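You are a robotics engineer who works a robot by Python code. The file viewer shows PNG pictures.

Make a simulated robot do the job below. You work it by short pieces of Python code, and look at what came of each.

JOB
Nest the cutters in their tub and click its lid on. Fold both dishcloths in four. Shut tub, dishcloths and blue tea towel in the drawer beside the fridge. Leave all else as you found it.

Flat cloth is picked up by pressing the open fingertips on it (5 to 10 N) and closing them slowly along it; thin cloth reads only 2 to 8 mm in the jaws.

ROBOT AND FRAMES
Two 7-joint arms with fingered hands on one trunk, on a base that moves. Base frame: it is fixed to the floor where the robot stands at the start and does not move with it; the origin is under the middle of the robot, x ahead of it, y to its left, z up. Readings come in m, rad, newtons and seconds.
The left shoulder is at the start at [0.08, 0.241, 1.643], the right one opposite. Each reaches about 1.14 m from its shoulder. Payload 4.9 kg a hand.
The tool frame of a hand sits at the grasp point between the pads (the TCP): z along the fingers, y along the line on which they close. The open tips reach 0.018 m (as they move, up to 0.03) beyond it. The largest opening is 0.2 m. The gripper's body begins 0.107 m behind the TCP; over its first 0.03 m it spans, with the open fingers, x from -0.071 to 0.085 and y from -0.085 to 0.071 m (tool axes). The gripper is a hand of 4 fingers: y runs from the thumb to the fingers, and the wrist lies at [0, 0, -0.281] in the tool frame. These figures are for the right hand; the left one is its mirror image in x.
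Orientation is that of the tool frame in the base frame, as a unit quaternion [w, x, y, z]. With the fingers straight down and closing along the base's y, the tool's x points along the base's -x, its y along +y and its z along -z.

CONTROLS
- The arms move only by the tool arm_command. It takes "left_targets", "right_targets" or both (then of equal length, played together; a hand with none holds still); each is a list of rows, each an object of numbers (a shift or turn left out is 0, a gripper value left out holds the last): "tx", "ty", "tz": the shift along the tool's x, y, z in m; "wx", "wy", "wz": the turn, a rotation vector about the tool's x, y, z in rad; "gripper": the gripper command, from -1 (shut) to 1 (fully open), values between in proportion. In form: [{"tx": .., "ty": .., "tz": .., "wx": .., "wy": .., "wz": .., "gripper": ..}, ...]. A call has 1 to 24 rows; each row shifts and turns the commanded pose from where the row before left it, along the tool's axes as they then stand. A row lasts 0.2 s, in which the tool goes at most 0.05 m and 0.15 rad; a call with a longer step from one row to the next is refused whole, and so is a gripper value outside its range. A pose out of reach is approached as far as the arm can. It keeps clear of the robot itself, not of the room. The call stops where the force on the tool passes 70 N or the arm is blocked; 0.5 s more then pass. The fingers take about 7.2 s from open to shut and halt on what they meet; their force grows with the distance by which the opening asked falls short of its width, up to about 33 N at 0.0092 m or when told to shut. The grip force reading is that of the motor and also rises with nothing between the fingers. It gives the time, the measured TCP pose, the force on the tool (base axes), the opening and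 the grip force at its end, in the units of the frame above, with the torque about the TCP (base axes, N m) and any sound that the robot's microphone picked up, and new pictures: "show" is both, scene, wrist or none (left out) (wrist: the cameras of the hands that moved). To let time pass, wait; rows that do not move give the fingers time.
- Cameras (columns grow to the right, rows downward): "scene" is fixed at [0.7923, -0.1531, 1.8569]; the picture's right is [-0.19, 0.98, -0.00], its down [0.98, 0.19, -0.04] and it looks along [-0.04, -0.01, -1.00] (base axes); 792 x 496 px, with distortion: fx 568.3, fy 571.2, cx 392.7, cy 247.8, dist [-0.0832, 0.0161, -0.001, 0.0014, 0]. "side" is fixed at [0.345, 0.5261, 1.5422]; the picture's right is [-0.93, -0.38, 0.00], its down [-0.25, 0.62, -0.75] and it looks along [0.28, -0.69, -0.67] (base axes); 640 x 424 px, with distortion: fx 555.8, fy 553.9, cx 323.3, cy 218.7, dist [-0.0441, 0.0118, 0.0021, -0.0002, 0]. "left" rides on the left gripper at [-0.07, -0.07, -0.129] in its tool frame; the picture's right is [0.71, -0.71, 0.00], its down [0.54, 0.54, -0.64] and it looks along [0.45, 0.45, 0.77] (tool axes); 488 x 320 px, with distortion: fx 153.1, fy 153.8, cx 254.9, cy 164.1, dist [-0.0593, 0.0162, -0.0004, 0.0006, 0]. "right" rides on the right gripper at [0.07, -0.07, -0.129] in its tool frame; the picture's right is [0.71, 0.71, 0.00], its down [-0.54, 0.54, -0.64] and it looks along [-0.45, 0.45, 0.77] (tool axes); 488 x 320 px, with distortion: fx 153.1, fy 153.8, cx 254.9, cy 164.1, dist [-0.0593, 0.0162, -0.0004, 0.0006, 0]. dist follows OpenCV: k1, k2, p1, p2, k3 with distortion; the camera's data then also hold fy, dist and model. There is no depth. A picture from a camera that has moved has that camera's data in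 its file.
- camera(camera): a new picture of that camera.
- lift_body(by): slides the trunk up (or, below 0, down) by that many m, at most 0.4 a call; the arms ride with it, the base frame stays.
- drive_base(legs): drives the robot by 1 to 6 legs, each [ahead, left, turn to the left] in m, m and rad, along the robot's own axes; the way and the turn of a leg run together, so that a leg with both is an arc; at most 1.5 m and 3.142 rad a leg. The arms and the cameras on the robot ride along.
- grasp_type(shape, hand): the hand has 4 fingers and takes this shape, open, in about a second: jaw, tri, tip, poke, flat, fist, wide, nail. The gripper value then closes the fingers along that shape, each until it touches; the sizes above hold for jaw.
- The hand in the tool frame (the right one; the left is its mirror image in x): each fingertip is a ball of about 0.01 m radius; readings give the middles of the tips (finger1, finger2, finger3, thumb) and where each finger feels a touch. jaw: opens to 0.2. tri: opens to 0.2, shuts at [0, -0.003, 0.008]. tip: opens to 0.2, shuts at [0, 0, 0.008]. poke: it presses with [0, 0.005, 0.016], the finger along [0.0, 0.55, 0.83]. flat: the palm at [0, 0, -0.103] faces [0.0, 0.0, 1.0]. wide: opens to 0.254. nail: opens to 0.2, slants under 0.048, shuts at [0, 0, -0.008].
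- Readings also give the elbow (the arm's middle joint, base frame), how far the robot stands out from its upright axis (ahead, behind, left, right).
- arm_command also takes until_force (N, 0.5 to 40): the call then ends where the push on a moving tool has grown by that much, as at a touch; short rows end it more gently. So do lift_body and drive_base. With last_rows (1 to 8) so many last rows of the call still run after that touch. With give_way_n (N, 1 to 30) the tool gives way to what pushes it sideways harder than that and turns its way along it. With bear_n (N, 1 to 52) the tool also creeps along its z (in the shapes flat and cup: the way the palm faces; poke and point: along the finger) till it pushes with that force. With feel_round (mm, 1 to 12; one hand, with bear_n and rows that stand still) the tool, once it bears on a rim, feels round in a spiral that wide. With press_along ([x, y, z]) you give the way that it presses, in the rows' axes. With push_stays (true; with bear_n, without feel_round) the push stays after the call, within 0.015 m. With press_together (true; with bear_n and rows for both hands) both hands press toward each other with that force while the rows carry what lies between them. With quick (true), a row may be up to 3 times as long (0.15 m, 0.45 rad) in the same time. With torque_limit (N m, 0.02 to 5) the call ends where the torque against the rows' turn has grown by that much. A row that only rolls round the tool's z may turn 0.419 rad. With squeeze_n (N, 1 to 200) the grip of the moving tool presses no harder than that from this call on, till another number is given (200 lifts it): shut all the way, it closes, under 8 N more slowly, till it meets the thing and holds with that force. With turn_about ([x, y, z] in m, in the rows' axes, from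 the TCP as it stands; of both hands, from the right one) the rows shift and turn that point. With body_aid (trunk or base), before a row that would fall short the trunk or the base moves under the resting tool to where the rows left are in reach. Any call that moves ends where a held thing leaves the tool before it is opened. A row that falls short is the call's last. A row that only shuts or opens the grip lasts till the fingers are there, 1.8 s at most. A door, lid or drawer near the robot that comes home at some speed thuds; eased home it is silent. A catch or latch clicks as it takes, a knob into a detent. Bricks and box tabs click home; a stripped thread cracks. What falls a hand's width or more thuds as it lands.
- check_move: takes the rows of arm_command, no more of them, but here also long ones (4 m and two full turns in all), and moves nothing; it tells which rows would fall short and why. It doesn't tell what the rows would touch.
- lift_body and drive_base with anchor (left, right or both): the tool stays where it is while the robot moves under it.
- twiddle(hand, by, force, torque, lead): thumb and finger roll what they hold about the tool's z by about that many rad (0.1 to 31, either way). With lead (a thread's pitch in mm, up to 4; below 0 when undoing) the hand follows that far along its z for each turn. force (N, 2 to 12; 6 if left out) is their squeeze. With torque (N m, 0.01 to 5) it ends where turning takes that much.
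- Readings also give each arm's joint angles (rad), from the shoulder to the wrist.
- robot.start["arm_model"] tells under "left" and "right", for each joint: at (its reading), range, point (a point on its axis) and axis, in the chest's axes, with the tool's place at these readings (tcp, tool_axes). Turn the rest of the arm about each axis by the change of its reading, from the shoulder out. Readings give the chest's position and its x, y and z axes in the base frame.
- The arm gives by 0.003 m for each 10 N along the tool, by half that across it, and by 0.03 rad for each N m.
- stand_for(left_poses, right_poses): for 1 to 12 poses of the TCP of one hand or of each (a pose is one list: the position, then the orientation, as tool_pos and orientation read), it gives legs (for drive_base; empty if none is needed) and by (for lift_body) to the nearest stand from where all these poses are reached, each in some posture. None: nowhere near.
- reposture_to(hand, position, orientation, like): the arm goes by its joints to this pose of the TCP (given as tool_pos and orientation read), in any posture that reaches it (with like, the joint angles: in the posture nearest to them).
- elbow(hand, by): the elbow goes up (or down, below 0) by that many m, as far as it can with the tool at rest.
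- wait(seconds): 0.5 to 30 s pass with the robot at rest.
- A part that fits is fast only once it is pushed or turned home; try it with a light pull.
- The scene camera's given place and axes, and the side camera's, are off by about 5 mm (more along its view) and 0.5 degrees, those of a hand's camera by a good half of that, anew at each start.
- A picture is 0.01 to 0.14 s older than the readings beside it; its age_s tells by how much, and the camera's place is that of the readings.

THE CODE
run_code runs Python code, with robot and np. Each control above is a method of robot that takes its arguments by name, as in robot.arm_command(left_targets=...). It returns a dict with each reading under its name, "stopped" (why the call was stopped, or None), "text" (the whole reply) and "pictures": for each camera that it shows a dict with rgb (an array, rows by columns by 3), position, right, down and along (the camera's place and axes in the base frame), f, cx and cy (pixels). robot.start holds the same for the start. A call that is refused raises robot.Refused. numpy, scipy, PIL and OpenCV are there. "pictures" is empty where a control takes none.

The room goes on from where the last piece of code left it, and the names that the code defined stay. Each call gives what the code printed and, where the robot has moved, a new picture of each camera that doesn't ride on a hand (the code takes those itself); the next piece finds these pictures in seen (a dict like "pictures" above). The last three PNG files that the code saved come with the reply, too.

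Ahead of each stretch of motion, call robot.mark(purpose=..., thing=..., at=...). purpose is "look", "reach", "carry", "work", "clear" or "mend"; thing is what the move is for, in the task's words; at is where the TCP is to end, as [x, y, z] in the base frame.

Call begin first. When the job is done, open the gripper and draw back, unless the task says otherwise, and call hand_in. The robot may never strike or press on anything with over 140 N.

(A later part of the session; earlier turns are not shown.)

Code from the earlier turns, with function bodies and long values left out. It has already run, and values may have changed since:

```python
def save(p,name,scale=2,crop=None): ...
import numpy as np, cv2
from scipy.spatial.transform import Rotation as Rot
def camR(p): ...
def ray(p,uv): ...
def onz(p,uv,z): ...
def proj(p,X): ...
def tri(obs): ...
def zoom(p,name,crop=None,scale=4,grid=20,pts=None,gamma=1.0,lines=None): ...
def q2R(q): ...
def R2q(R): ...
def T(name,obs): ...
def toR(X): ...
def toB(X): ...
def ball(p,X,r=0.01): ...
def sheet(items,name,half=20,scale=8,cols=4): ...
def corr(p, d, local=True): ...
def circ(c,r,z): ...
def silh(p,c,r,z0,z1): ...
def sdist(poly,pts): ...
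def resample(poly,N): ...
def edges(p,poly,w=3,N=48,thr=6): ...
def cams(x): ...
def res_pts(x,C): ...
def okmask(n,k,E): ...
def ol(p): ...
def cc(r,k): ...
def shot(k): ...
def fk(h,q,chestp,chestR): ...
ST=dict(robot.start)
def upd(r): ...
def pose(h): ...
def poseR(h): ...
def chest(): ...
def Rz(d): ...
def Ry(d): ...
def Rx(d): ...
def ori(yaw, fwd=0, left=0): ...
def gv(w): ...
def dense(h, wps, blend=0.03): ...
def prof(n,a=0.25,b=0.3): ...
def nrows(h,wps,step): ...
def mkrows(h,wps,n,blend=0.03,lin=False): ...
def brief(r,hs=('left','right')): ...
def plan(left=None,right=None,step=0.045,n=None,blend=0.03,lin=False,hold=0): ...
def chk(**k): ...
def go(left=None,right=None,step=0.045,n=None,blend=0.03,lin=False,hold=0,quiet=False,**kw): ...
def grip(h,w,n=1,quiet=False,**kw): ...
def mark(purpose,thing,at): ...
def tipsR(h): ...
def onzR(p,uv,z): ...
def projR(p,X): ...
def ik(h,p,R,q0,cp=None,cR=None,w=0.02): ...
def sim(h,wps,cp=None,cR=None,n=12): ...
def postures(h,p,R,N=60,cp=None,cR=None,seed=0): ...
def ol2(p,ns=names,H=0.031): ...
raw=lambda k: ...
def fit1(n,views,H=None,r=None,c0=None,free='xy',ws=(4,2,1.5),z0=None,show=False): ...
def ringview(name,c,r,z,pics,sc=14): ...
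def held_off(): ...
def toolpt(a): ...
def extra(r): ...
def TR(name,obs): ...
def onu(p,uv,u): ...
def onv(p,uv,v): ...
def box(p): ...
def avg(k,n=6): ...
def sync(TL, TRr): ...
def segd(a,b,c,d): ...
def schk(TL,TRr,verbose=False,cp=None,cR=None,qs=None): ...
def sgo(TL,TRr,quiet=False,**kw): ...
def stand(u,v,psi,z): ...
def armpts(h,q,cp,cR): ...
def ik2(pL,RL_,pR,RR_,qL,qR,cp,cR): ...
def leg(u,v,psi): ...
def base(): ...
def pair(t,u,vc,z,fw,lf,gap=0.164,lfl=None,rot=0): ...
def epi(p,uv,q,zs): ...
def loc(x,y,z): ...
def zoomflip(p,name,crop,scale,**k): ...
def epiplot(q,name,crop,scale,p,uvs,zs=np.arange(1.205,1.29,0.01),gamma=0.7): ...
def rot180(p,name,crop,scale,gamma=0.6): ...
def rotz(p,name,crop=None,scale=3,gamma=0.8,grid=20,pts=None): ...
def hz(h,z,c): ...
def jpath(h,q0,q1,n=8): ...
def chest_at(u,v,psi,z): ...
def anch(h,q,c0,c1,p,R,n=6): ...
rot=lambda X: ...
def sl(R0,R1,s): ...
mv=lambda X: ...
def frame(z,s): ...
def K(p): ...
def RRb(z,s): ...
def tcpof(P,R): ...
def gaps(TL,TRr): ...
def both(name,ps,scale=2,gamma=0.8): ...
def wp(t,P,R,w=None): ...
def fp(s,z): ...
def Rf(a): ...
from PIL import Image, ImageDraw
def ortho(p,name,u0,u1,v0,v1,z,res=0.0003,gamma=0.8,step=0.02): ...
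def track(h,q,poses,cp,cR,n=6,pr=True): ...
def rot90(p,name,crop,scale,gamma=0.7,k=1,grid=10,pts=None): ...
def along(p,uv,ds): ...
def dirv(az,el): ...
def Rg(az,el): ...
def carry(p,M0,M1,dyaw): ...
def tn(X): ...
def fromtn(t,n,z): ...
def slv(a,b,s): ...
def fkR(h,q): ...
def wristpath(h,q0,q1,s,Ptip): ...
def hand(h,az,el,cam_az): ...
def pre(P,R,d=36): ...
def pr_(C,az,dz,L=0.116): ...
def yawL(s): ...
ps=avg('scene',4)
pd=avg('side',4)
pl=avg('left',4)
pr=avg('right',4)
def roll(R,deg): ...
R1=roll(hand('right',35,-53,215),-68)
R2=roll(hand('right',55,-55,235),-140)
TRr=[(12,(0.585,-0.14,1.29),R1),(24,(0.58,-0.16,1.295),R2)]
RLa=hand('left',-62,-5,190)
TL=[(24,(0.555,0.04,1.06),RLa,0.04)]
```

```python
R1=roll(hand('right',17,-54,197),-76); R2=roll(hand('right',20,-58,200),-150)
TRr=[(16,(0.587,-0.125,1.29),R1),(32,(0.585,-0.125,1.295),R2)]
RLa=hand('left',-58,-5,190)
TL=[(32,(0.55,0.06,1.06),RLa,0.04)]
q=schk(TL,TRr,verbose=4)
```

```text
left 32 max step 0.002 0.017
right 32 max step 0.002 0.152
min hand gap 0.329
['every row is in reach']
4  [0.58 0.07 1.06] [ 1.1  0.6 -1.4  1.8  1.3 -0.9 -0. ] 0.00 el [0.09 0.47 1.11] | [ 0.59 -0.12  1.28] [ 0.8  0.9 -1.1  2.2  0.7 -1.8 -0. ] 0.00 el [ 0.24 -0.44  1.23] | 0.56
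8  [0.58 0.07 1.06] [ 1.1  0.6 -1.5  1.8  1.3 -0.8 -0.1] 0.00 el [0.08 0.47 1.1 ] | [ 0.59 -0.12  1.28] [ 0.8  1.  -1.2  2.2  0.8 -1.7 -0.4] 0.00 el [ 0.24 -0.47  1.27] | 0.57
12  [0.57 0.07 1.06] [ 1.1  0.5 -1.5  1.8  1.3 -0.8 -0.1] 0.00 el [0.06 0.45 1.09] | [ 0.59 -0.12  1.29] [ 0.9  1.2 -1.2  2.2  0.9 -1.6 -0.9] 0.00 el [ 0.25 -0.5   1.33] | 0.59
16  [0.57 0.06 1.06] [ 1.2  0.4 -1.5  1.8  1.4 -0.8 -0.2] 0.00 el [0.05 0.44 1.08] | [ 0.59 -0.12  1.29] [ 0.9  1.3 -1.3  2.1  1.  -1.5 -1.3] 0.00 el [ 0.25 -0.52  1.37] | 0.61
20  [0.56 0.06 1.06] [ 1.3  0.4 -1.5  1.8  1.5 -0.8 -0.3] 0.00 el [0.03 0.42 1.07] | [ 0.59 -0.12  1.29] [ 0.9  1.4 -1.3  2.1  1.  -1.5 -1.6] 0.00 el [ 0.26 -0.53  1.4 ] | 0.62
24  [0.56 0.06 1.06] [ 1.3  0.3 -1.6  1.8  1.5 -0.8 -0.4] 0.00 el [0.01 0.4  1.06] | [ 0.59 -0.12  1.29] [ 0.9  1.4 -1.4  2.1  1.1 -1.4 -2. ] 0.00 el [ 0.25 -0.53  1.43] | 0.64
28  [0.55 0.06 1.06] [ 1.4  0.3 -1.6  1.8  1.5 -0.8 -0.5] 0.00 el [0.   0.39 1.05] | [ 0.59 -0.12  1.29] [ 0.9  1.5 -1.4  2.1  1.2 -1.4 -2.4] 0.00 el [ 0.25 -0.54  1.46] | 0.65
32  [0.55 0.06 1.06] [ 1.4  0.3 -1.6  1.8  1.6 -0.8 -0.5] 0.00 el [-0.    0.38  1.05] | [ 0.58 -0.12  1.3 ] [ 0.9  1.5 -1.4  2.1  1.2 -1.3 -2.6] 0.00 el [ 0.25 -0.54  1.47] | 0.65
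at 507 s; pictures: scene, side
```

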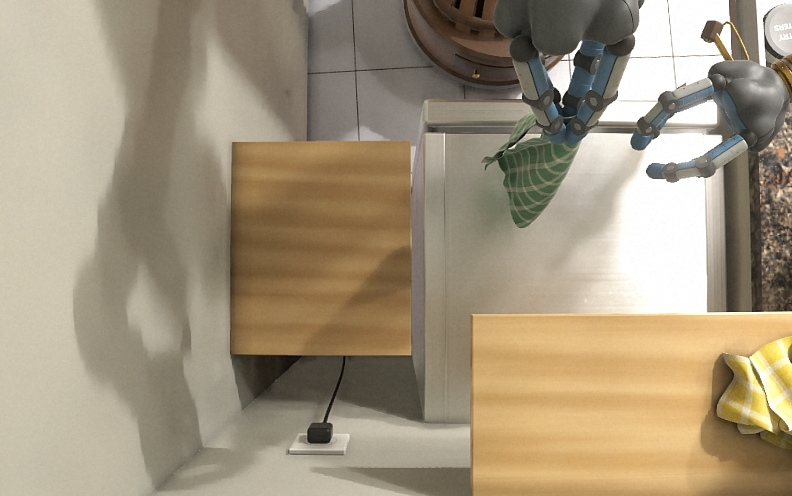

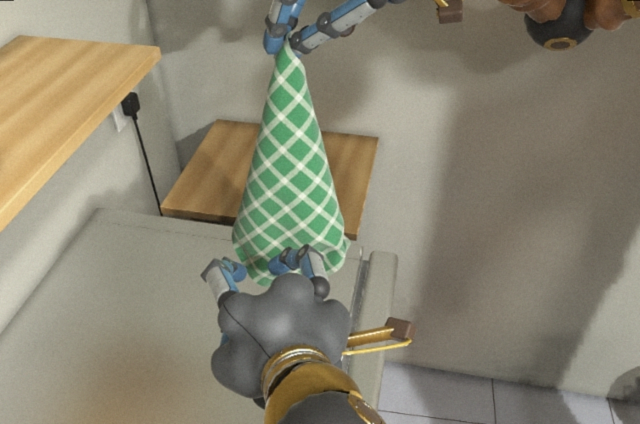

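```python
R1=roll(hand('right',12,-51,192),-76); R2=roll(hand('right',10,-52,190),-150)
TRr=[(17,(0.59,-0.11,1.288),R1),(34,(0.59,-0.10,1.29),R2)]
RLa=hand('left',-56,-5,190)
TL=[(34,(0.545,0.075,1.06),RLa,0.04)]
q=schk(TL,TRr,verbose=34)
print(toR(fk('right',q['right'],*chest())[2])[3])
mark('work','green dishcloth',(0.59,-0.10,1.29))
o=sync(TL,TRr)
r=upd(robot.arm_command(left_targets=o['left'][0][:17],right_targets=o['right'][0][:17])); brief(r)
el=toR(ST['right_elbow']) if 'right_elbow' in ST else None; print(el,[k for k in ST if 'elbow' in k])
if el is not None and el[1]>-0.49 and not r['stopped']:
    r=upd(robot.arm_command(left_targets=o['left'][0][17:],right_targets=o['right'][0][17:])); brief(r)
```

```text
left 34 max step 0.002 0.016
right 34 max step 0.002 0.136
min hand gap 0.329
['every row is in reach']
34  [0.55 0.08 1.06] [ 1.5  0.3 -1.7  1.8  1.5 -0.8 -0.5] 0.00 el [-0.02  0.38  1.05] | [ 0.59 -0.1   1.29] [ 0.9  1.6 -1.5  2.2  1.  -1.3 -2.2] 0.00 el [ 0.27 -0.52  1.5 ] | 0.61
[ 0.2734 -0.518   1.4969]
t=511.6 stopped: None {}
  left pos [0.5646 0.0711 1.0626] F [ 2.1 -1.7 -0.2] w 0.0397 gf 0.0 elb [0.032 0.437 1.075] {}
  right pos [ 0.5895 -0.1096  1.2878] F [-1.2  0.3  0.3] w 0.0 gf 22.4 elb [ 0.265 -0.511  1.374] {}
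[ 0.2649 -0.5106  1.374 ] ['left_elbow', 'right_elbow']
at 512 s; pictures: scene, side
```

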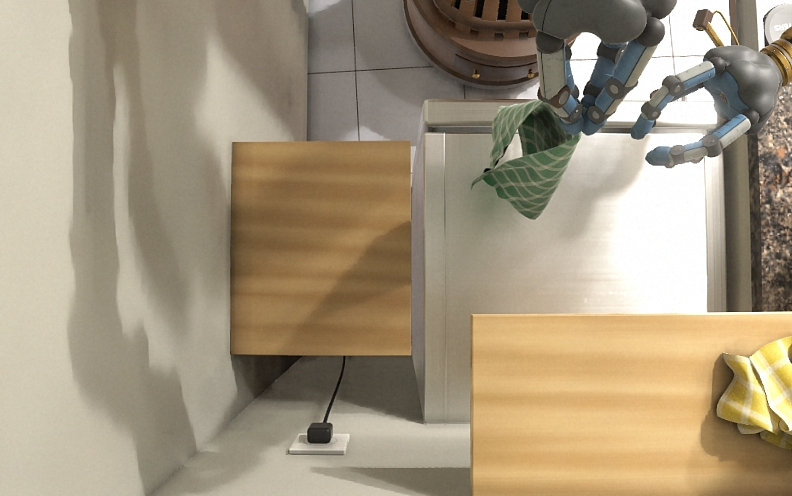

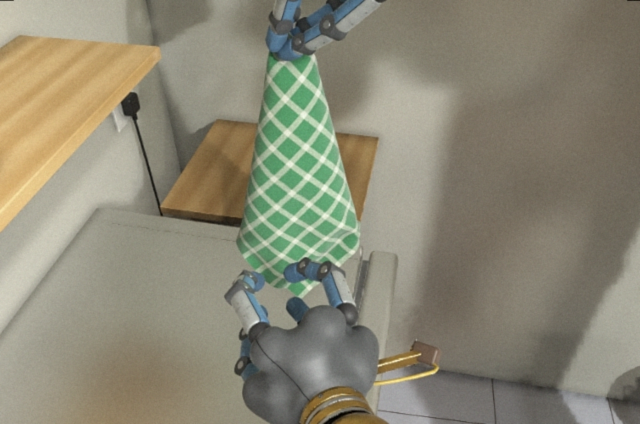

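```python
ps=avg('scene',4); pd=avg('side',4); pl=avg('left',4); pr=avg('right',4)
rot90(pr,'a.png',(100,0,420,240),3.5,gamma=0.7,k=0,grid=20)
rot90(ps,'b.png',(460,80,640,240),6,gamma=0.7,k=1,grid=10)
rot90(pd,'c.png',(220,0,400,140),6,gamma=0.7,k=0,grid=20)
print(ST['right_joint angles'],ST['left_joint angles'],base())
```

```text
[0.859, 1.309, -1.333, 2.182, 0.89, -1.553, -1.127] [1.251, 0.436, -1.536, 1.82, 1.382, -0.815, -0.213] (array([-0.1393,  0.023 ]), np.float64(0.859436692696234), 1.4801)
at 516 s; pictures: a.png, b.png, c.png
```

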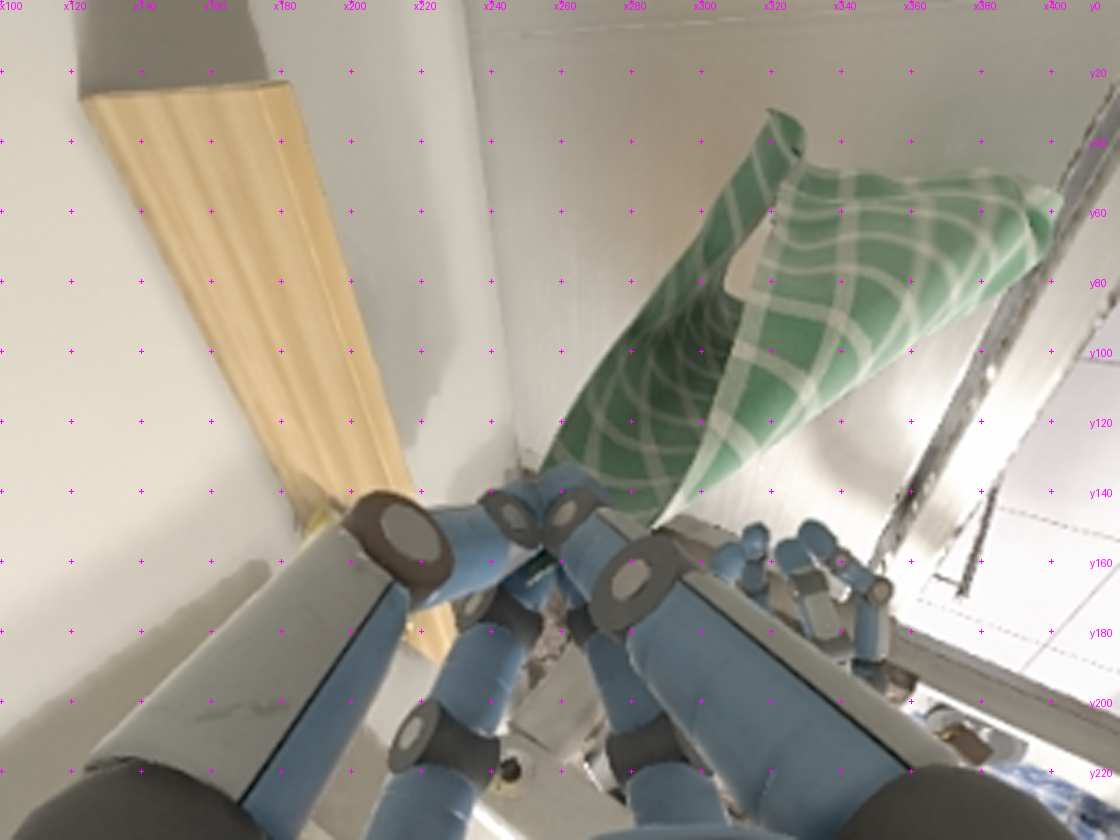

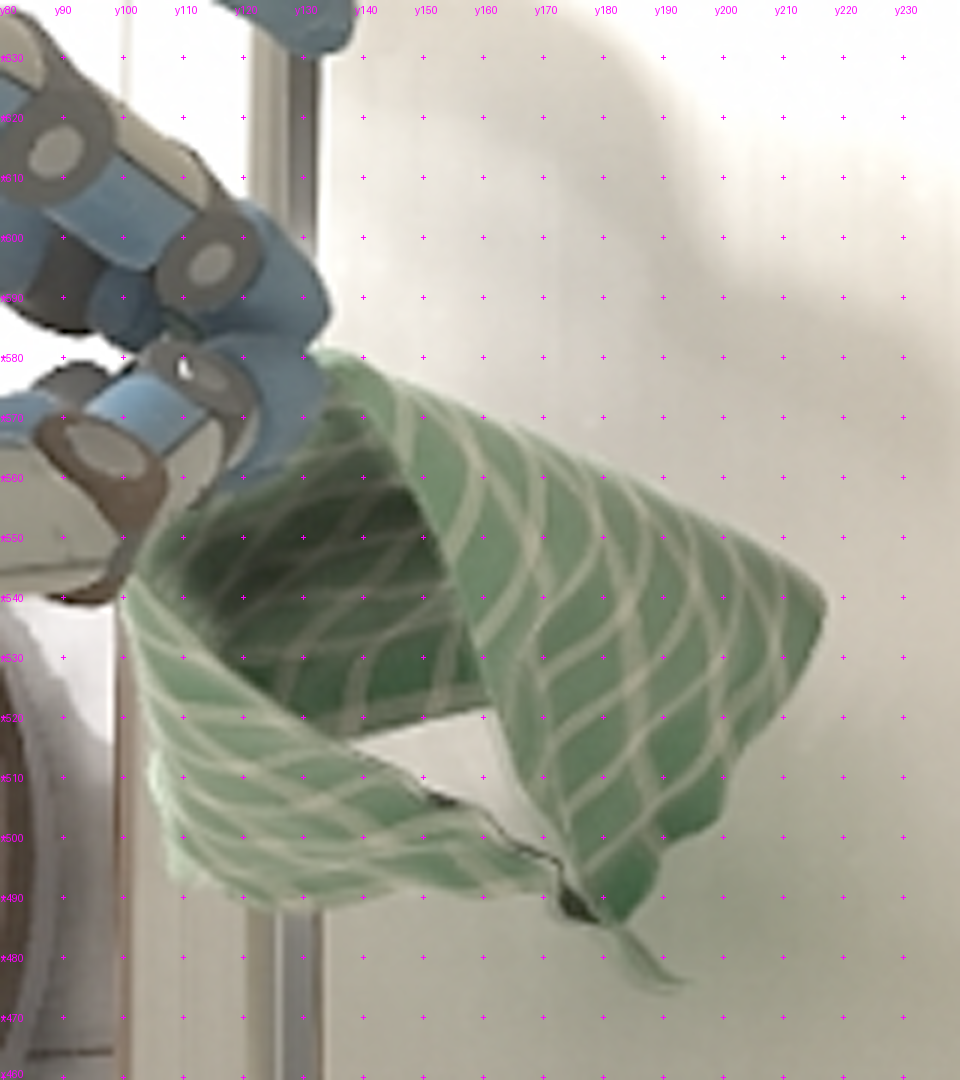

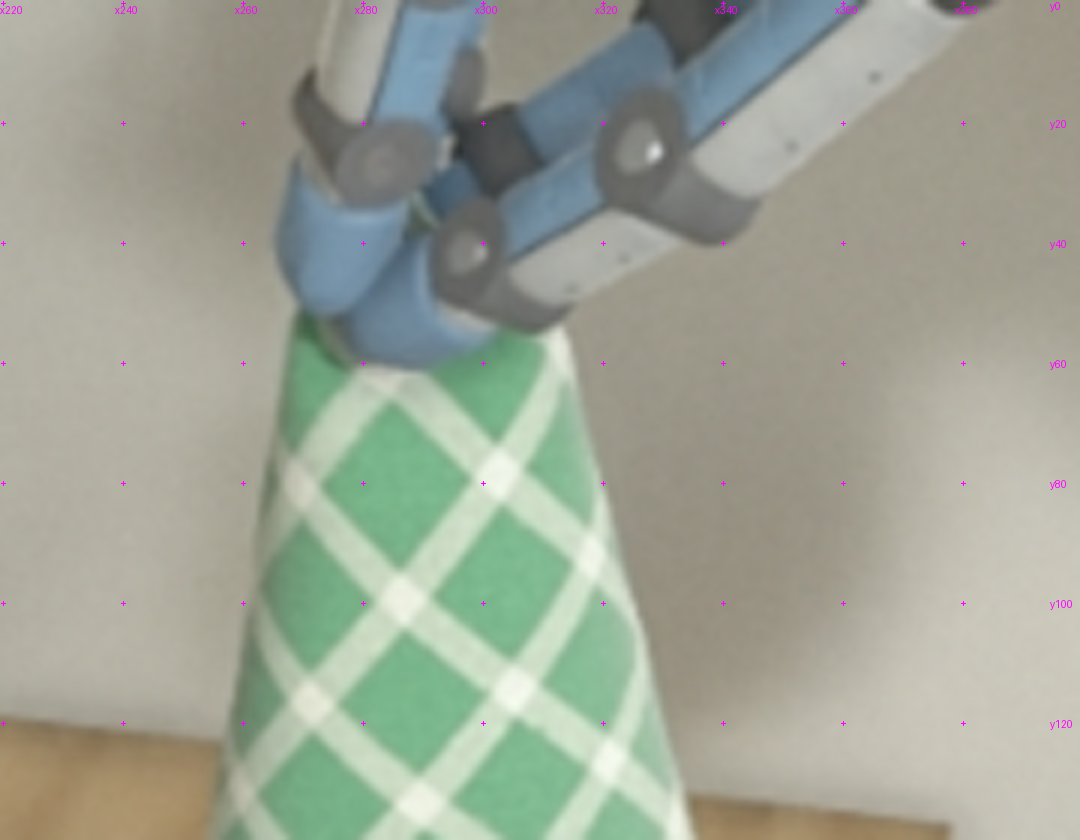

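```python
def hv(h,cam_az): return hand(h,0,-90,cam_az)
TRr=[(13,(0.60,-0.095,1.29),hand('right',10,-74,215)),(27,(0.605,-0.085,1.292),hv('right',148)),(42,(0.605,-0.08,1.292),hv('right',80))]
TL=[(20,(0.505,0.04,1.06),hand('left',-42,-5,228),0.04),(42,(0.46,-0.01,1.055),hand('left',-25,-3,245),0.04)]
q=schk(TL,TRr,verbose=4)
```

```text
left 42 max step 0.004 0.024
right 42 max step 0.002 0.106
min hand gap 0.339
['every row is in reach']
4  [0.56 0.07 1.06] [ 1.3  0.4 -1.6  1.8  1.4 -0.8 -0.2] 0.00 el [0.02 0.43 1.07] | [ 0.59 -0.11  1.29] [ 0.8  1.3 -1.3  2.1  0.9 -1.6 -1. ] 0.00 el [ 0.28 -0.49  1.37] | 0.58
8  [0.55 0.06 1.06] [ 1.4  0.3 -1.7  1.9  1.3 -0.8 -0.2] 0.00 el [-0.    0.41  1.06] | [ 0.6  -0.1   1.29] [ 0.7  1.3 -1.2  2.   1.1 -1.7 -0.7] 0.00 el [ 0.3  -0.46  1.37] | 0.59
12  [0.53 0.06 1.06] [ 1.6  0.3 -1.9  1.9  1.3 -0.6 -0.2] 0.00 el [-0.03  0.41  1.05] | [ 0.6  -0.1   1.29] [ 0.6  1.3 -1.1  1.8  1.1 -1.9 -0.4] 0.00 el [ 0.32 -0.43  1.37] | 0.61
16  [0.52 0.05 1.06] [ 1.7  0.4 -2.1  2.   1.2 -0.5 -0.1] 0.00 el [-0.06  0.41  1.05] | [ 0.6  -0.09  1.29] [ 0.6  1.3 -1.1  1.7  1.2 -1.9 -0.2] 0.00 el [ 0.34 -0.4   1.38] | 0.62
20  [0.5  0.04 1.06] [ 1.9  0.4 -2.3  2.   1.1 -0.4  0. ] 0.00 el [-0.07  0.41  1.05] | [ 0.6  -0.09  1.29] [ 0.5  1.3 -1.1  1.6  1.2 -2.   0.2] 0.00 el [ 0.35 -0.38  1.39] | 0.63
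24  [0.49 0.03 1.06] [ 1.9  0.4 -2.4  2.   0.7 -0.3  0.4] 0.00 el [-0.08  0.42  1.06] | [ 0.6  -0.09  1.29] [ 0.5  1.4 -1.1  1.6  1.3 -2.   0.5] 0.00 el [ 0.36 -0.38  1.4 ] | 0.63
28  [0.48 0.02 1.06] [ 1.9  0.4 -2.5  2.   0.  -0.2  1. ] 0.00 el [-0.08  0.42  1.06] | [ 0.6  -0.08  1.29] [ 0.5  1.4 -1.1  1.5  1.3 -2.   0.8] 0.00 el [ 0.36 -0.37  1.41] | 0.62
32  [0.47 0.01 1.06] [ 1.9  0.4 -2.5  2.1 -0.5 -0.3  1.5] 0.00 el [-0.09  0.41  1.06] | [ 0.6  -0.08  1.29] [ 0.5  1.4 -1.1  1.5  1.3 -2.   1.2] 0.00 el [ 0.36 -0.37  1.41] | 0.61
36  [ 0.47 -0.    1.06] [ 1.8  0.4 -2.6  2.1 -0.8 -0.4  1.8] 0.00 el [-0.08  0.42  1.06] | [ 0.6  -0.08  1.29] [ 0.5  1.4 -1.1  1.5  1.3 -2.   1.6] 0.00 el [ 0.36 -0.37  1.41] | 0.60
40  [ 0.46 -0.01  1.06] [ 1.8  0.4 -2.6  2.1 -0.9 -0.5  1.9] 0.00 el [-0.07  0.42  1.06] | [ 0.6  -0.08  1.29] [ 0.5  1.4 -1.1  1.5  1.3 -2.   1.9] 0.00 el [ 0.36 -0.37  1.41] | 0.60
42  [ 0.46 -0.01  1.06] [ 1.7  0.4 -2.6  2.1 -1.  -0.5  1.9] 0.00 el [-0.07  0.42  1.06] | [ 0.6  -0.08  1.29] [ 0.5  1.4 -1.1  1.5  1.3 -2.   1.9] 0.00 el [ 0.36 -0.37  1.41] | 0.60
at 516 s; pictures: scene, side
```

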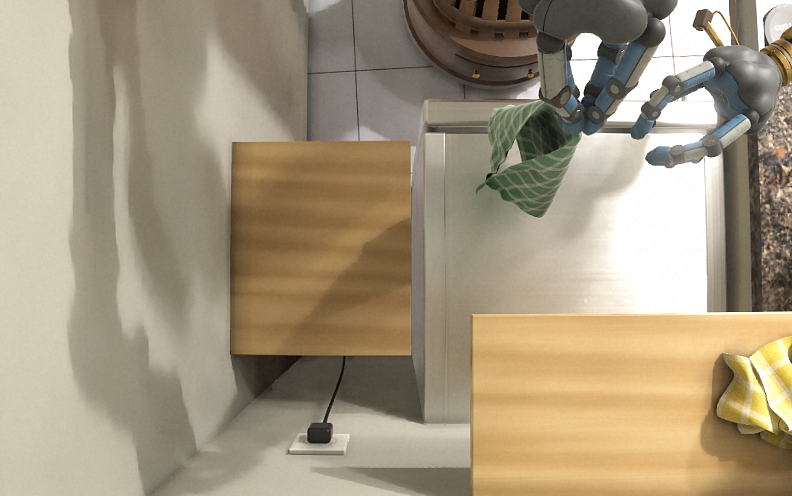

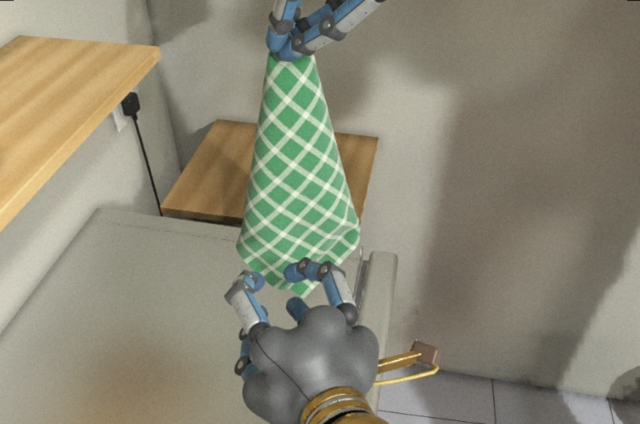

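```python
TRr=[(13,(0.60,-0.105,1.29),hand('right',10,-74,215)),(28,(0.61,-0.10,1.292),hv('right',142)),(44,(0.615,-0.10,1.292),hv('right',68))]
q=schk(None,TRr)
mark('work','green dishcloth',(0.615,-0.10,1.292))
r=sgo(None,TRr)
r=upd(robot.wait(seconds=1.5))
ps=avg('scene',2); pd=avg('side',2); pl=avg('left',2); pr=avg('right',2)
rot90(pr,'a.png',(0,0,488,320),2.3,gamma=0.7,k=0,grid=20)
rot90(pl,'b.png',(0,0,488,320),2.3,gamma=0.7,k=0,grid=20)
rot90(pd,'c.png',(180,0,420,330),3.2,gamma=0.7,k=0,grid=20)
```

```text
right 44 max step 0.001 0.109
['every row is in reach']
t=526.3 stopped: None {}
  right pos [ 0.6153 -0.0991  1.2928] F [-1.9 -0.3 -0.5] w 0.0 gf 22.1 elb [ 0.348 -0.413  1.498] {}
at 528 s; pictures: scene, side, a.png, b.png, c.png
```

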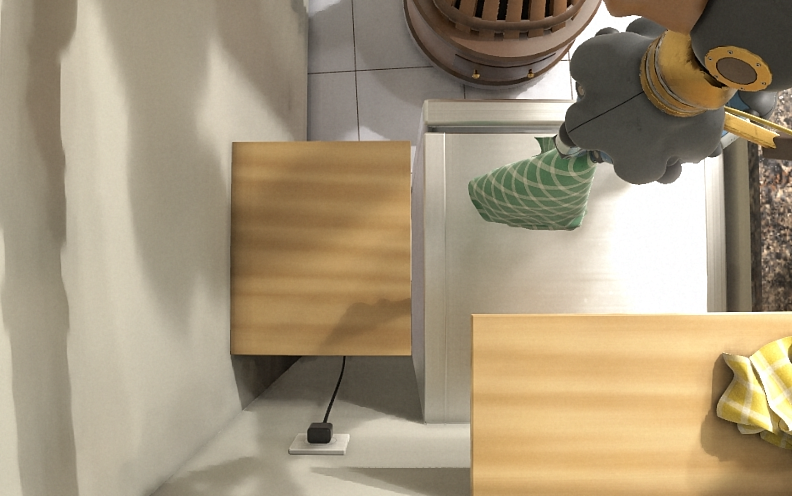

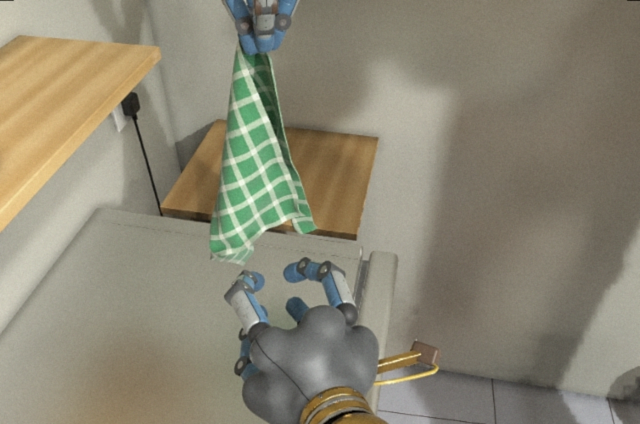

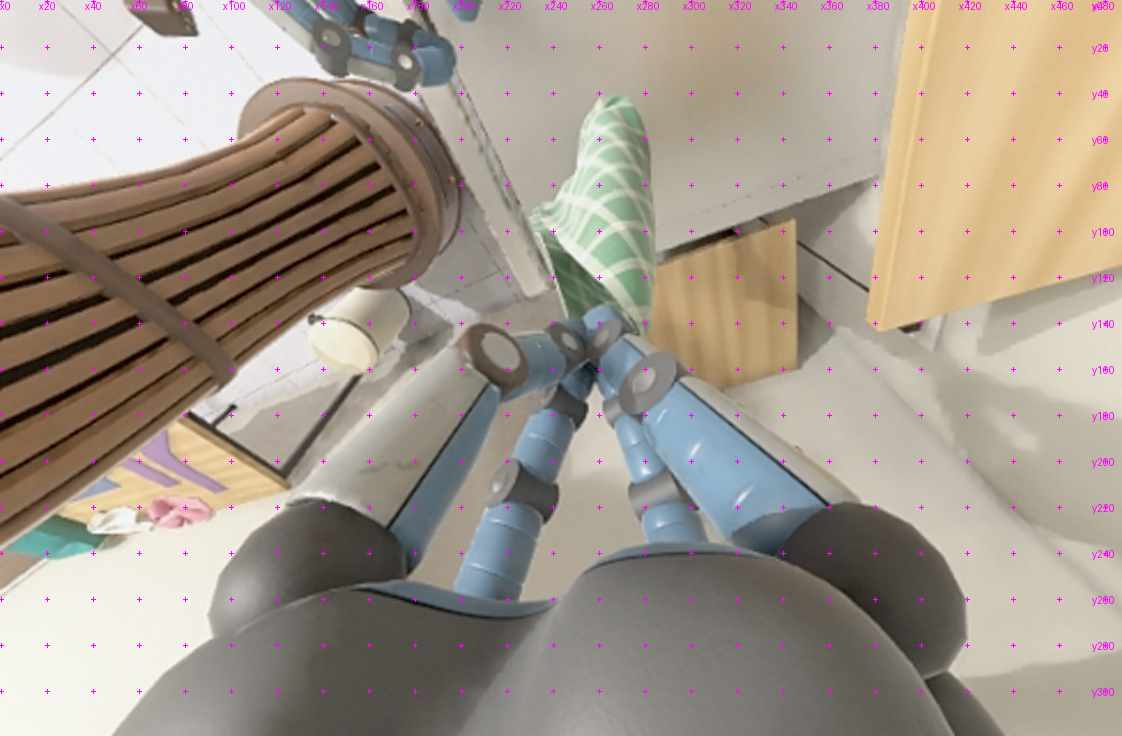

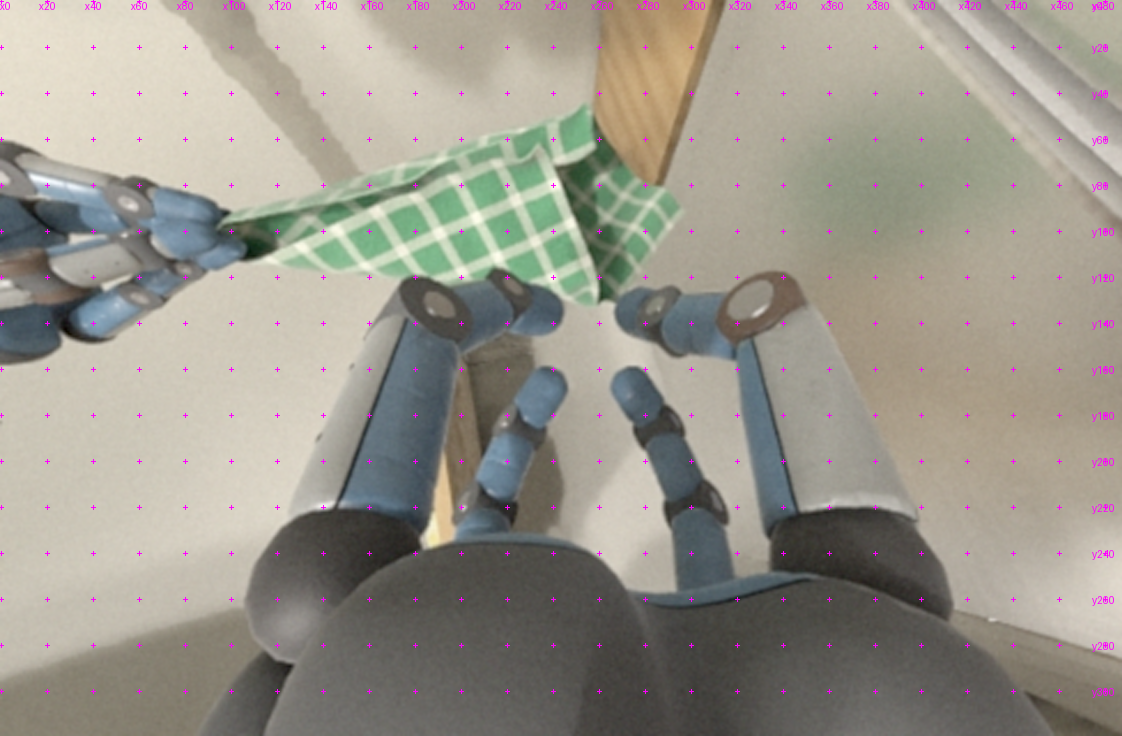

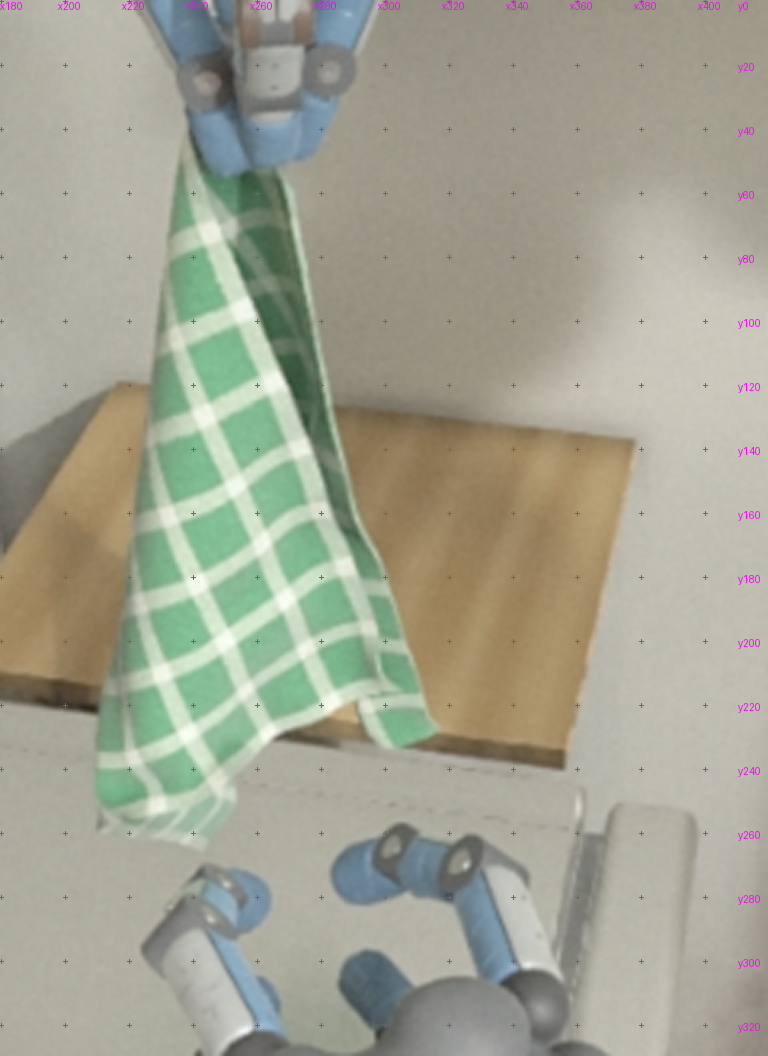

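```python
ps=avg('scene',6); pd=avg('side',6); pl=avg('left',6); pr=avg('right',6)
rot90(pl,'a.png',(190,30,300,135),9,gamma=0.8,k=0,grid=10)
rot90(pd,'b.png',(255,150,335,245),11,gamma=0.8,k=0,grid=10)
rot90(ps,'s1.png',(525,125,575,175),10,gamma=0.7,k=0,grid=10)
rot90(pr,'s2.png',(220,70,270,120),10,gamma=0.8,k=0,grid=10)
I=Image.new('RGB',(1000,500)); I.paste(Image.open('s1.png'),(0,0)); I.paste(Image.open('s2.png'),(500,0)); I.save('c.png')
```

```text
at 528 s; pictures: s1.png, s2.png, c.png
```

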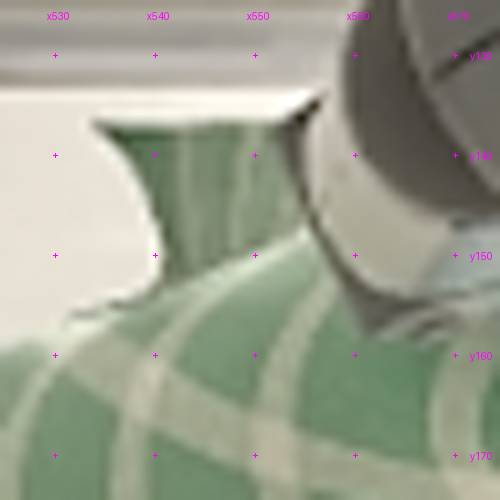

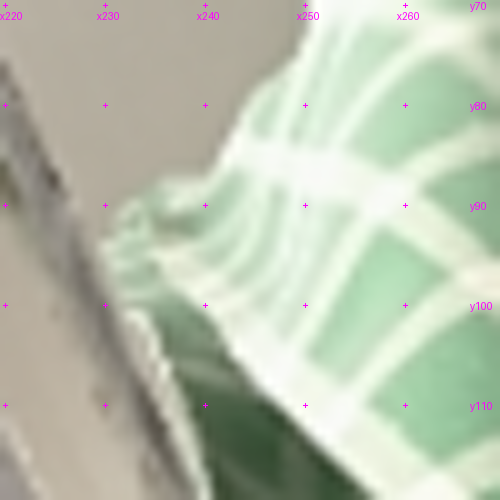

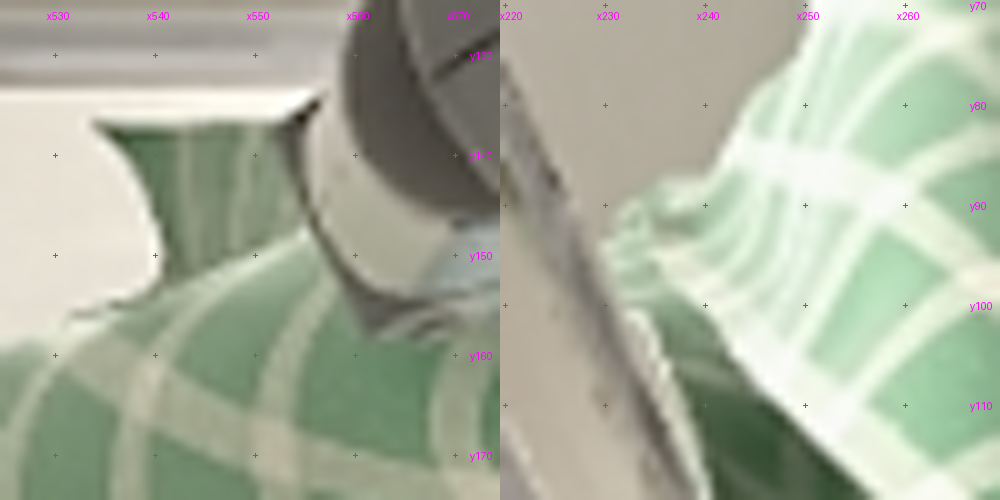

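View a.png

```text
The path a.png is not an absolute path, it should start with `/`. Maybe you meant /a.png?
```

```python
rot90(pl,'a.png',(190,30,300,135),9,gamma=0.8,k=0,grid=10)
rot90(pd,'b.png',(255,150,335,245),11,gamma=0.8,k=0,grid=10)
TR('C',[(pl,(255,44)),(pd,(317,228)),(ps,(533.5,136.5))])
TR('A',[(pl,(234,63)),(pd,(300,214))])
```

```text
C [ 0.554  -0.0915  1.0216] [array([-0.5, -1.8]), array([-0.3,  0.5]), array([0.5, 0.9])]
A [ 0.5743 -0.0814  1.0533] [array([-0., -0.]), array([-0.,  0.])]
at 528 s; pictures: a.png, b.png
```

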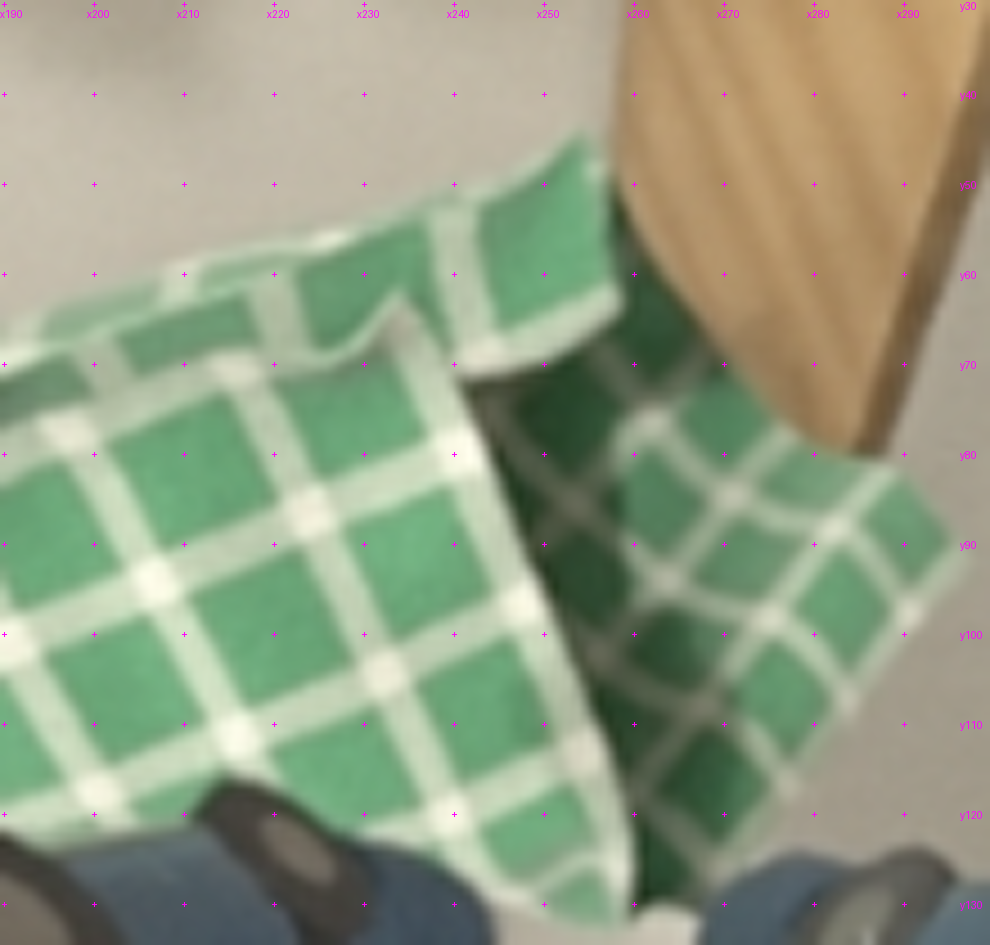

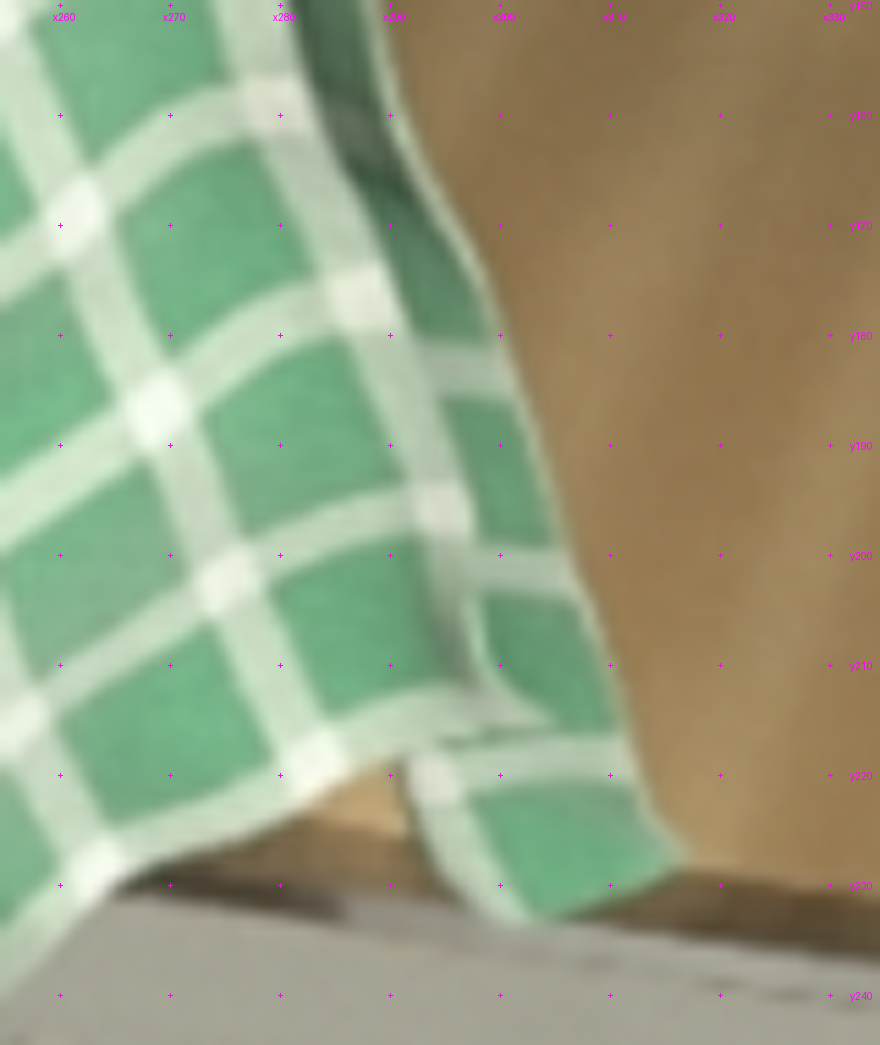

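```python
q0=np.array(ST['right_joint angles']); print(q0)
cp,cR=chest()
p0,R0=poseR('right')
for cam,el in ((25,-90),(15,-90),(25,-70),(25,-55),(10,-55)):
    print(cam,el)
    Rv=hv('right',cam); Rt=hand('right',cam+90,el,cam)
    track('right',q0,[(p0,R0),(np.array([0.62,-0.10,1.2]),Rt),(np.array([0.66,-0.10,0.97]),Rt),(np.array([0.44,-0.10,0.88]),Rt)],cp,cR)
# flap geometry
TR('A tip',[(pl,(234,61.5)),(pd,(305,215))])
TR('A (1,0)',[(pl,(240,80)),(pd,(283,219))]); TR('A (0,1)',[(pl,(216,71)),(pd,(294.5,196))]); TR('A (1,1)',[(pl,(223.5,86.5)),(pd,(275,202))]); TR('A(2,0)',[(pl,(248,97)),(pd,(263,228))])
TR('C tip',[(pl,(254,44.5)),(pd,(317,227.5)),(ps,(533.5,136.5))])
TR('C edge',[(pl,(258.5,64)),(pd,(302,233.5))]); TR('C (1,1)',[(pl,(243,69)),(pd,(294,220.5))]); TR('C (0,1)',[(pl,(239.5,52)),(pd,(312,218))])
```

```text
[ 0.567  1.599 -1.381  1.524  1.588 -1.759  2.143]
25 -90
   right [ 0.62 -0.1   1.29] [ 0.57  1.6  -1.38  1.51  1.58 -1.75  2.13] err 0.000 el [ 0.35 -0.41  1.5 ]
   right [ 0.62 -0.1   1.2 ] [ 0.57  1.49 -1.46  1.51  1.48 -1.67  2.87] err 0.000 el [ 0.35 -0.41  1.44]
   right [ 0.66 -0.1   0.97] [ 0.47  1.25 -1.63  1.2   1.29 -1.4   2.7 ] err 0.000 el [ 0.35 -0.36  1.33]
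   right [ 0.44 -0.1   0.88] [ 0.84  0.95 -1.82  1.81  0.91 -1.51  3.  ] err 0.000 el [ 0.22 -0.45  1.21]
15 -90
   right [ 0.62 -0.1   1.29] [ 0.57  1.6  -1.38  1.51  1.58 -1.75  2.13] err 0.000 el [ 0.35 -0.41  1.5 ]
   right [ 0.62 -0.1   1.2 ] [ 0.53  1.3  -1.23  1.51  1.26 -1.88  3.  ] err 0.000 el [ 0.34 -0.39  1.37]
   right [ 0.66 -0.1   0.97] [ 0.46  1.1  -1.39  1.2   1.07 -1.55  2.82] err 0.000 el [ 0.33 -0.35  1.28]
   right [ 0.44 -0.1   0.88] [ 0.89  0.72 -1.64  1.81  0.72 -1.7   3.  ] err 0.000 el [ 0.16 -0.41  1.14]
25 -70
   right [ 0.62 -0.1   1.29] [ 0.57  1.6  -1.38  1.51  1.58 -1.75  2.13] err 0.000 el [ 0.35 -0.41  1.5 ]
   right [ 0.62 -0.1   1.2 ] [ 0.63  1.39 -1.37  1.39  1.69 -1.62  2.69] err 0.000 el [ 0.33 -0.43  1.41]
   right [ 0.66 -0.1   0.97] [ 0.49  1.17 -1.49  1.01  1.54 -1.4   2.41] err 0.000 el [ 0.33 -0.36  1.31]
   right [ 0.44 -0.1   0.88] [ 0.95  0.98 -1.81  1.7   1.28 -1.3   2.74] err 0.000 el [ 0.2  -0.48  1.22]
25 -55
   right [ 0.62 -0.1   1.29] [ 0.57  1.6  -1.38  1.51  1.58 -1.75  2.13] err 0.000 el [ 0.35 -0.41  1.5 ]
   right [ 0.62 -0.1   1.2 ] [ 0.64  1.31 -1.3   1.26  1.84 -1.63  2.56] err 0.000 el [ 0.32 -0.43  1.37]
   right [ 0.66 -0.1   0.97] [ 0.44  1.13 -1.38  0.75  1.74 -1.47  2.16] err 0.000 el [ 0.34 -0.34  1.3 ]
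   right [ 0.44 -0.1   0.88] [ 1.    0.88 -1.71  1.55  1.49 -1.34  2.47] err 0.000 el [ 0.17 -0.47  1.19]
10 -55
   right [ 0.62 -0.1   1.29] [ 0.57  1.6  -1.38  1.51  1.58 -1.75  2.13] err 0.000 el [ 0.35 -0.41  1.5 ]
   right [ 0.62 -0.1   1.2 ] [ 0.74  1.27 -1.3   1.43  1.77 -1.5   2.85] err 0.000 el [ 0.3  -0.47  1.36]
   right [ 0.66 -0.1   0.97] [ 0.59  1.07 -1.39  1.01  1.67 -1.33  2.49] err 0.000 el [ 0.3  -0.39  1.27]
   right [ 0.44 -0.1   0.88] [ 1.13  0.84 -1.77  1.67  1.39 -1.22  2.72] err 0.000 el [ 0.13 -0.49  1.17]
A tip [ 0.5679 -0.0779  1.0546] [array([-0.6, -1. ]), array([-0.9,  0.7])]
A (1,0) [ 0.5962 -0.0728  1.047 ] [array([-0.4, -0.6]), array([-0.6,  0.6])]
A (0,1) [ 0.5823 -0.0816  1.0816] [array([-0.7, -1. ]), array([-1. ,  0.8])]
A (1,1) [ 0.6061 -0.0742  1.0738] [array([-0.4, -0.6]), array([-0.6,  0.6])]
A(2,0) [ 0.6212 -0.0606  1.0363] [array([-0.7, -0.9]), array([-0.9,  1. ])]
C tip [ 0.5543 -0.0916  1.0228] [array([-0.4, -2. ]), array([-0.5,  0.3]), array([0.6, 0.9])]
C edge [ 0.5733 -0.0769  1.0192] [array([-1.1, -1.9]), array([-1.5,  1.5])]
C (1,1) [ 0.5831 -0.0796  1.0407] [array([-0.4, -0.6]), array([-0.6,  0.5])]
C (0,1) [ 0.5598 -0.0846  1.0451] [array([-0.5, -0.9]), array([-0.7,  0.6])]
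at 528 s; pictures: none, as the robot has not moved
```

```python
RLa=hand('left',-49,10,221)
TRr=[(16,(0.645,-0.07,1.315),hv('right',25))]
TL=[wp(16,(0.59,0.018,1.04),RLa,0.046)]
q=schk(TL,TRr,verbose=4)
```

```text
left 16 max step 0.005 0.044
right 16 max step 0.004 0.071
min hand gap 0.35
['every row is in reach']
4  [0.57 0.06 1.06] [ 1.3  0.4 -1.5  1.8  1.4 -0.8 -0.3] 0.00 el [0.03 0.42 1.06] | [ 0.62 -0.09  1.3 ] [ 0.6  1.6 -1.4  1.5  1.6 -1.8  2.2] 0.00 el [ 0.35 -0.4   1.5 ] | 0.64
8  [0.57 0.05 1.05] [ 1.3  0.2 -1.5  1.7  1.6 -0.7 -0.6] 0.00 el [0.   0.36 1.04] | [ 0.63 -0.08  1.3 ] [ 0.5  1.6 -1.4  1.4  1.6 -1.8  2.5] 0.00 el [ 0.36 -0.39  1.51] | 0.67
12  [0.58 0.03 1.04] [ 1.2  0.1 -1.4  1.6  1.8 -0.7 -0.8] 0.00 el [-0.01  0.31  1.03] | [ 0.64 -0.07  1.31] [ 0.5  1.6 -1.4  1.4  1.6 -1.8  2.7] 0.00 el [ 0.36 -0.37  1.51] | 0.70
16  [0.58 0.03 1.04] [ 1.2  0.1 -1.4  1.5  2.  -0.7 -1. ] 0.00 el [-0.01  0.31  1.03] | [ 0.64 -0.07  1.32] [ 0.5  1.6 -1.4  1.4  1.6 -1.8  2.8] 0.00 el [ 0.37 -0.37  1.51] | 0.72
at 528 s; pictures: scene, side
```

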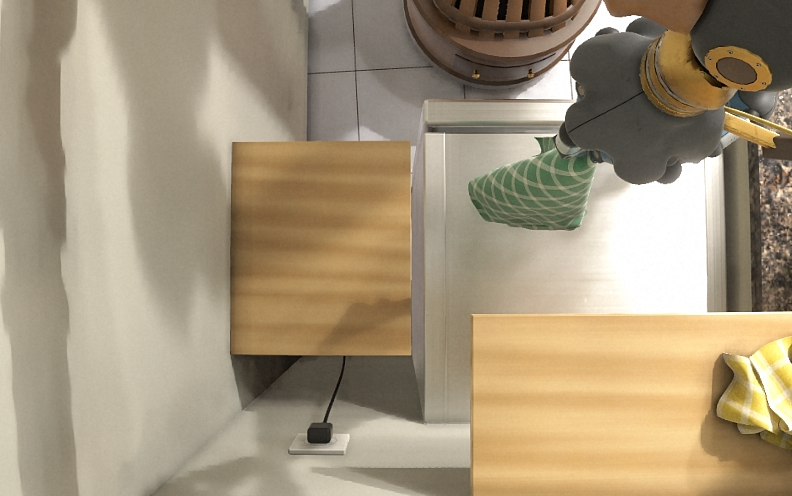

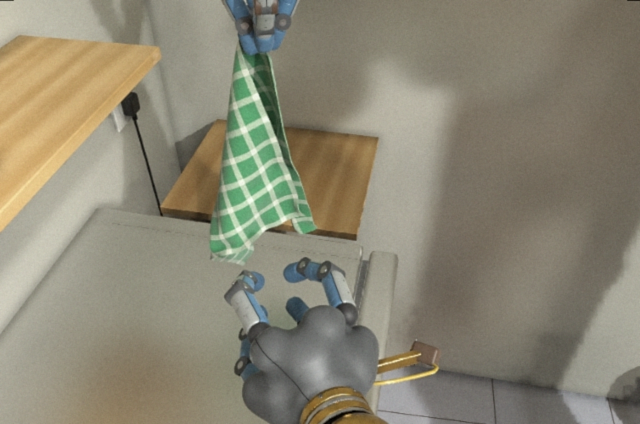

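```python
mark('reach','green dishcloth',(0.583,0.026,1.038))
r=sgo(TL,TRr)
r=upd(robot.wait(seconds=1.0))
ps=avg('scene',4); pd=avg('side',4); pl=avg('left',4); pr=avg('right',4)
print(ST['time'] if 'time' in ST else '', tipsR('left'))
rot90(pl,'a.png',(160,60,320,190),6.5,gamma=0.8,k=0,grid=10)
rot90(pd,'b.png',(180,150,330,300),6.5,gamma=0.8,k=0,grid=10)
rot90(pr,'c.png',(180,20,320,140),7,gamma=0.8,k=0,grid=10)
```

```text
t=532.7 stopped: None {}
  left pos [0.5831 0.0259 1.0391] F [ 0.9 -0.5  0.3] w 0.0467 gf 0.0 elb [-0.011  0.295  1.035] {}
  right pos [ 0.6448 -0.0703  1.315 ] F [-1.5 -1.5 -0.1] w 0.0 gf 22.3 elb [ 0.364 -0.371  1.516] {}
 [[0.5681 0.0074 1.0633]
 [0.6039 0.0381 1.0627]
 [0.6085 0.0319 1.0165]
 [0.573  0.0023 1.0171]]
at 534 s; pictures: scene, side, a.png, b.png, c.png
```

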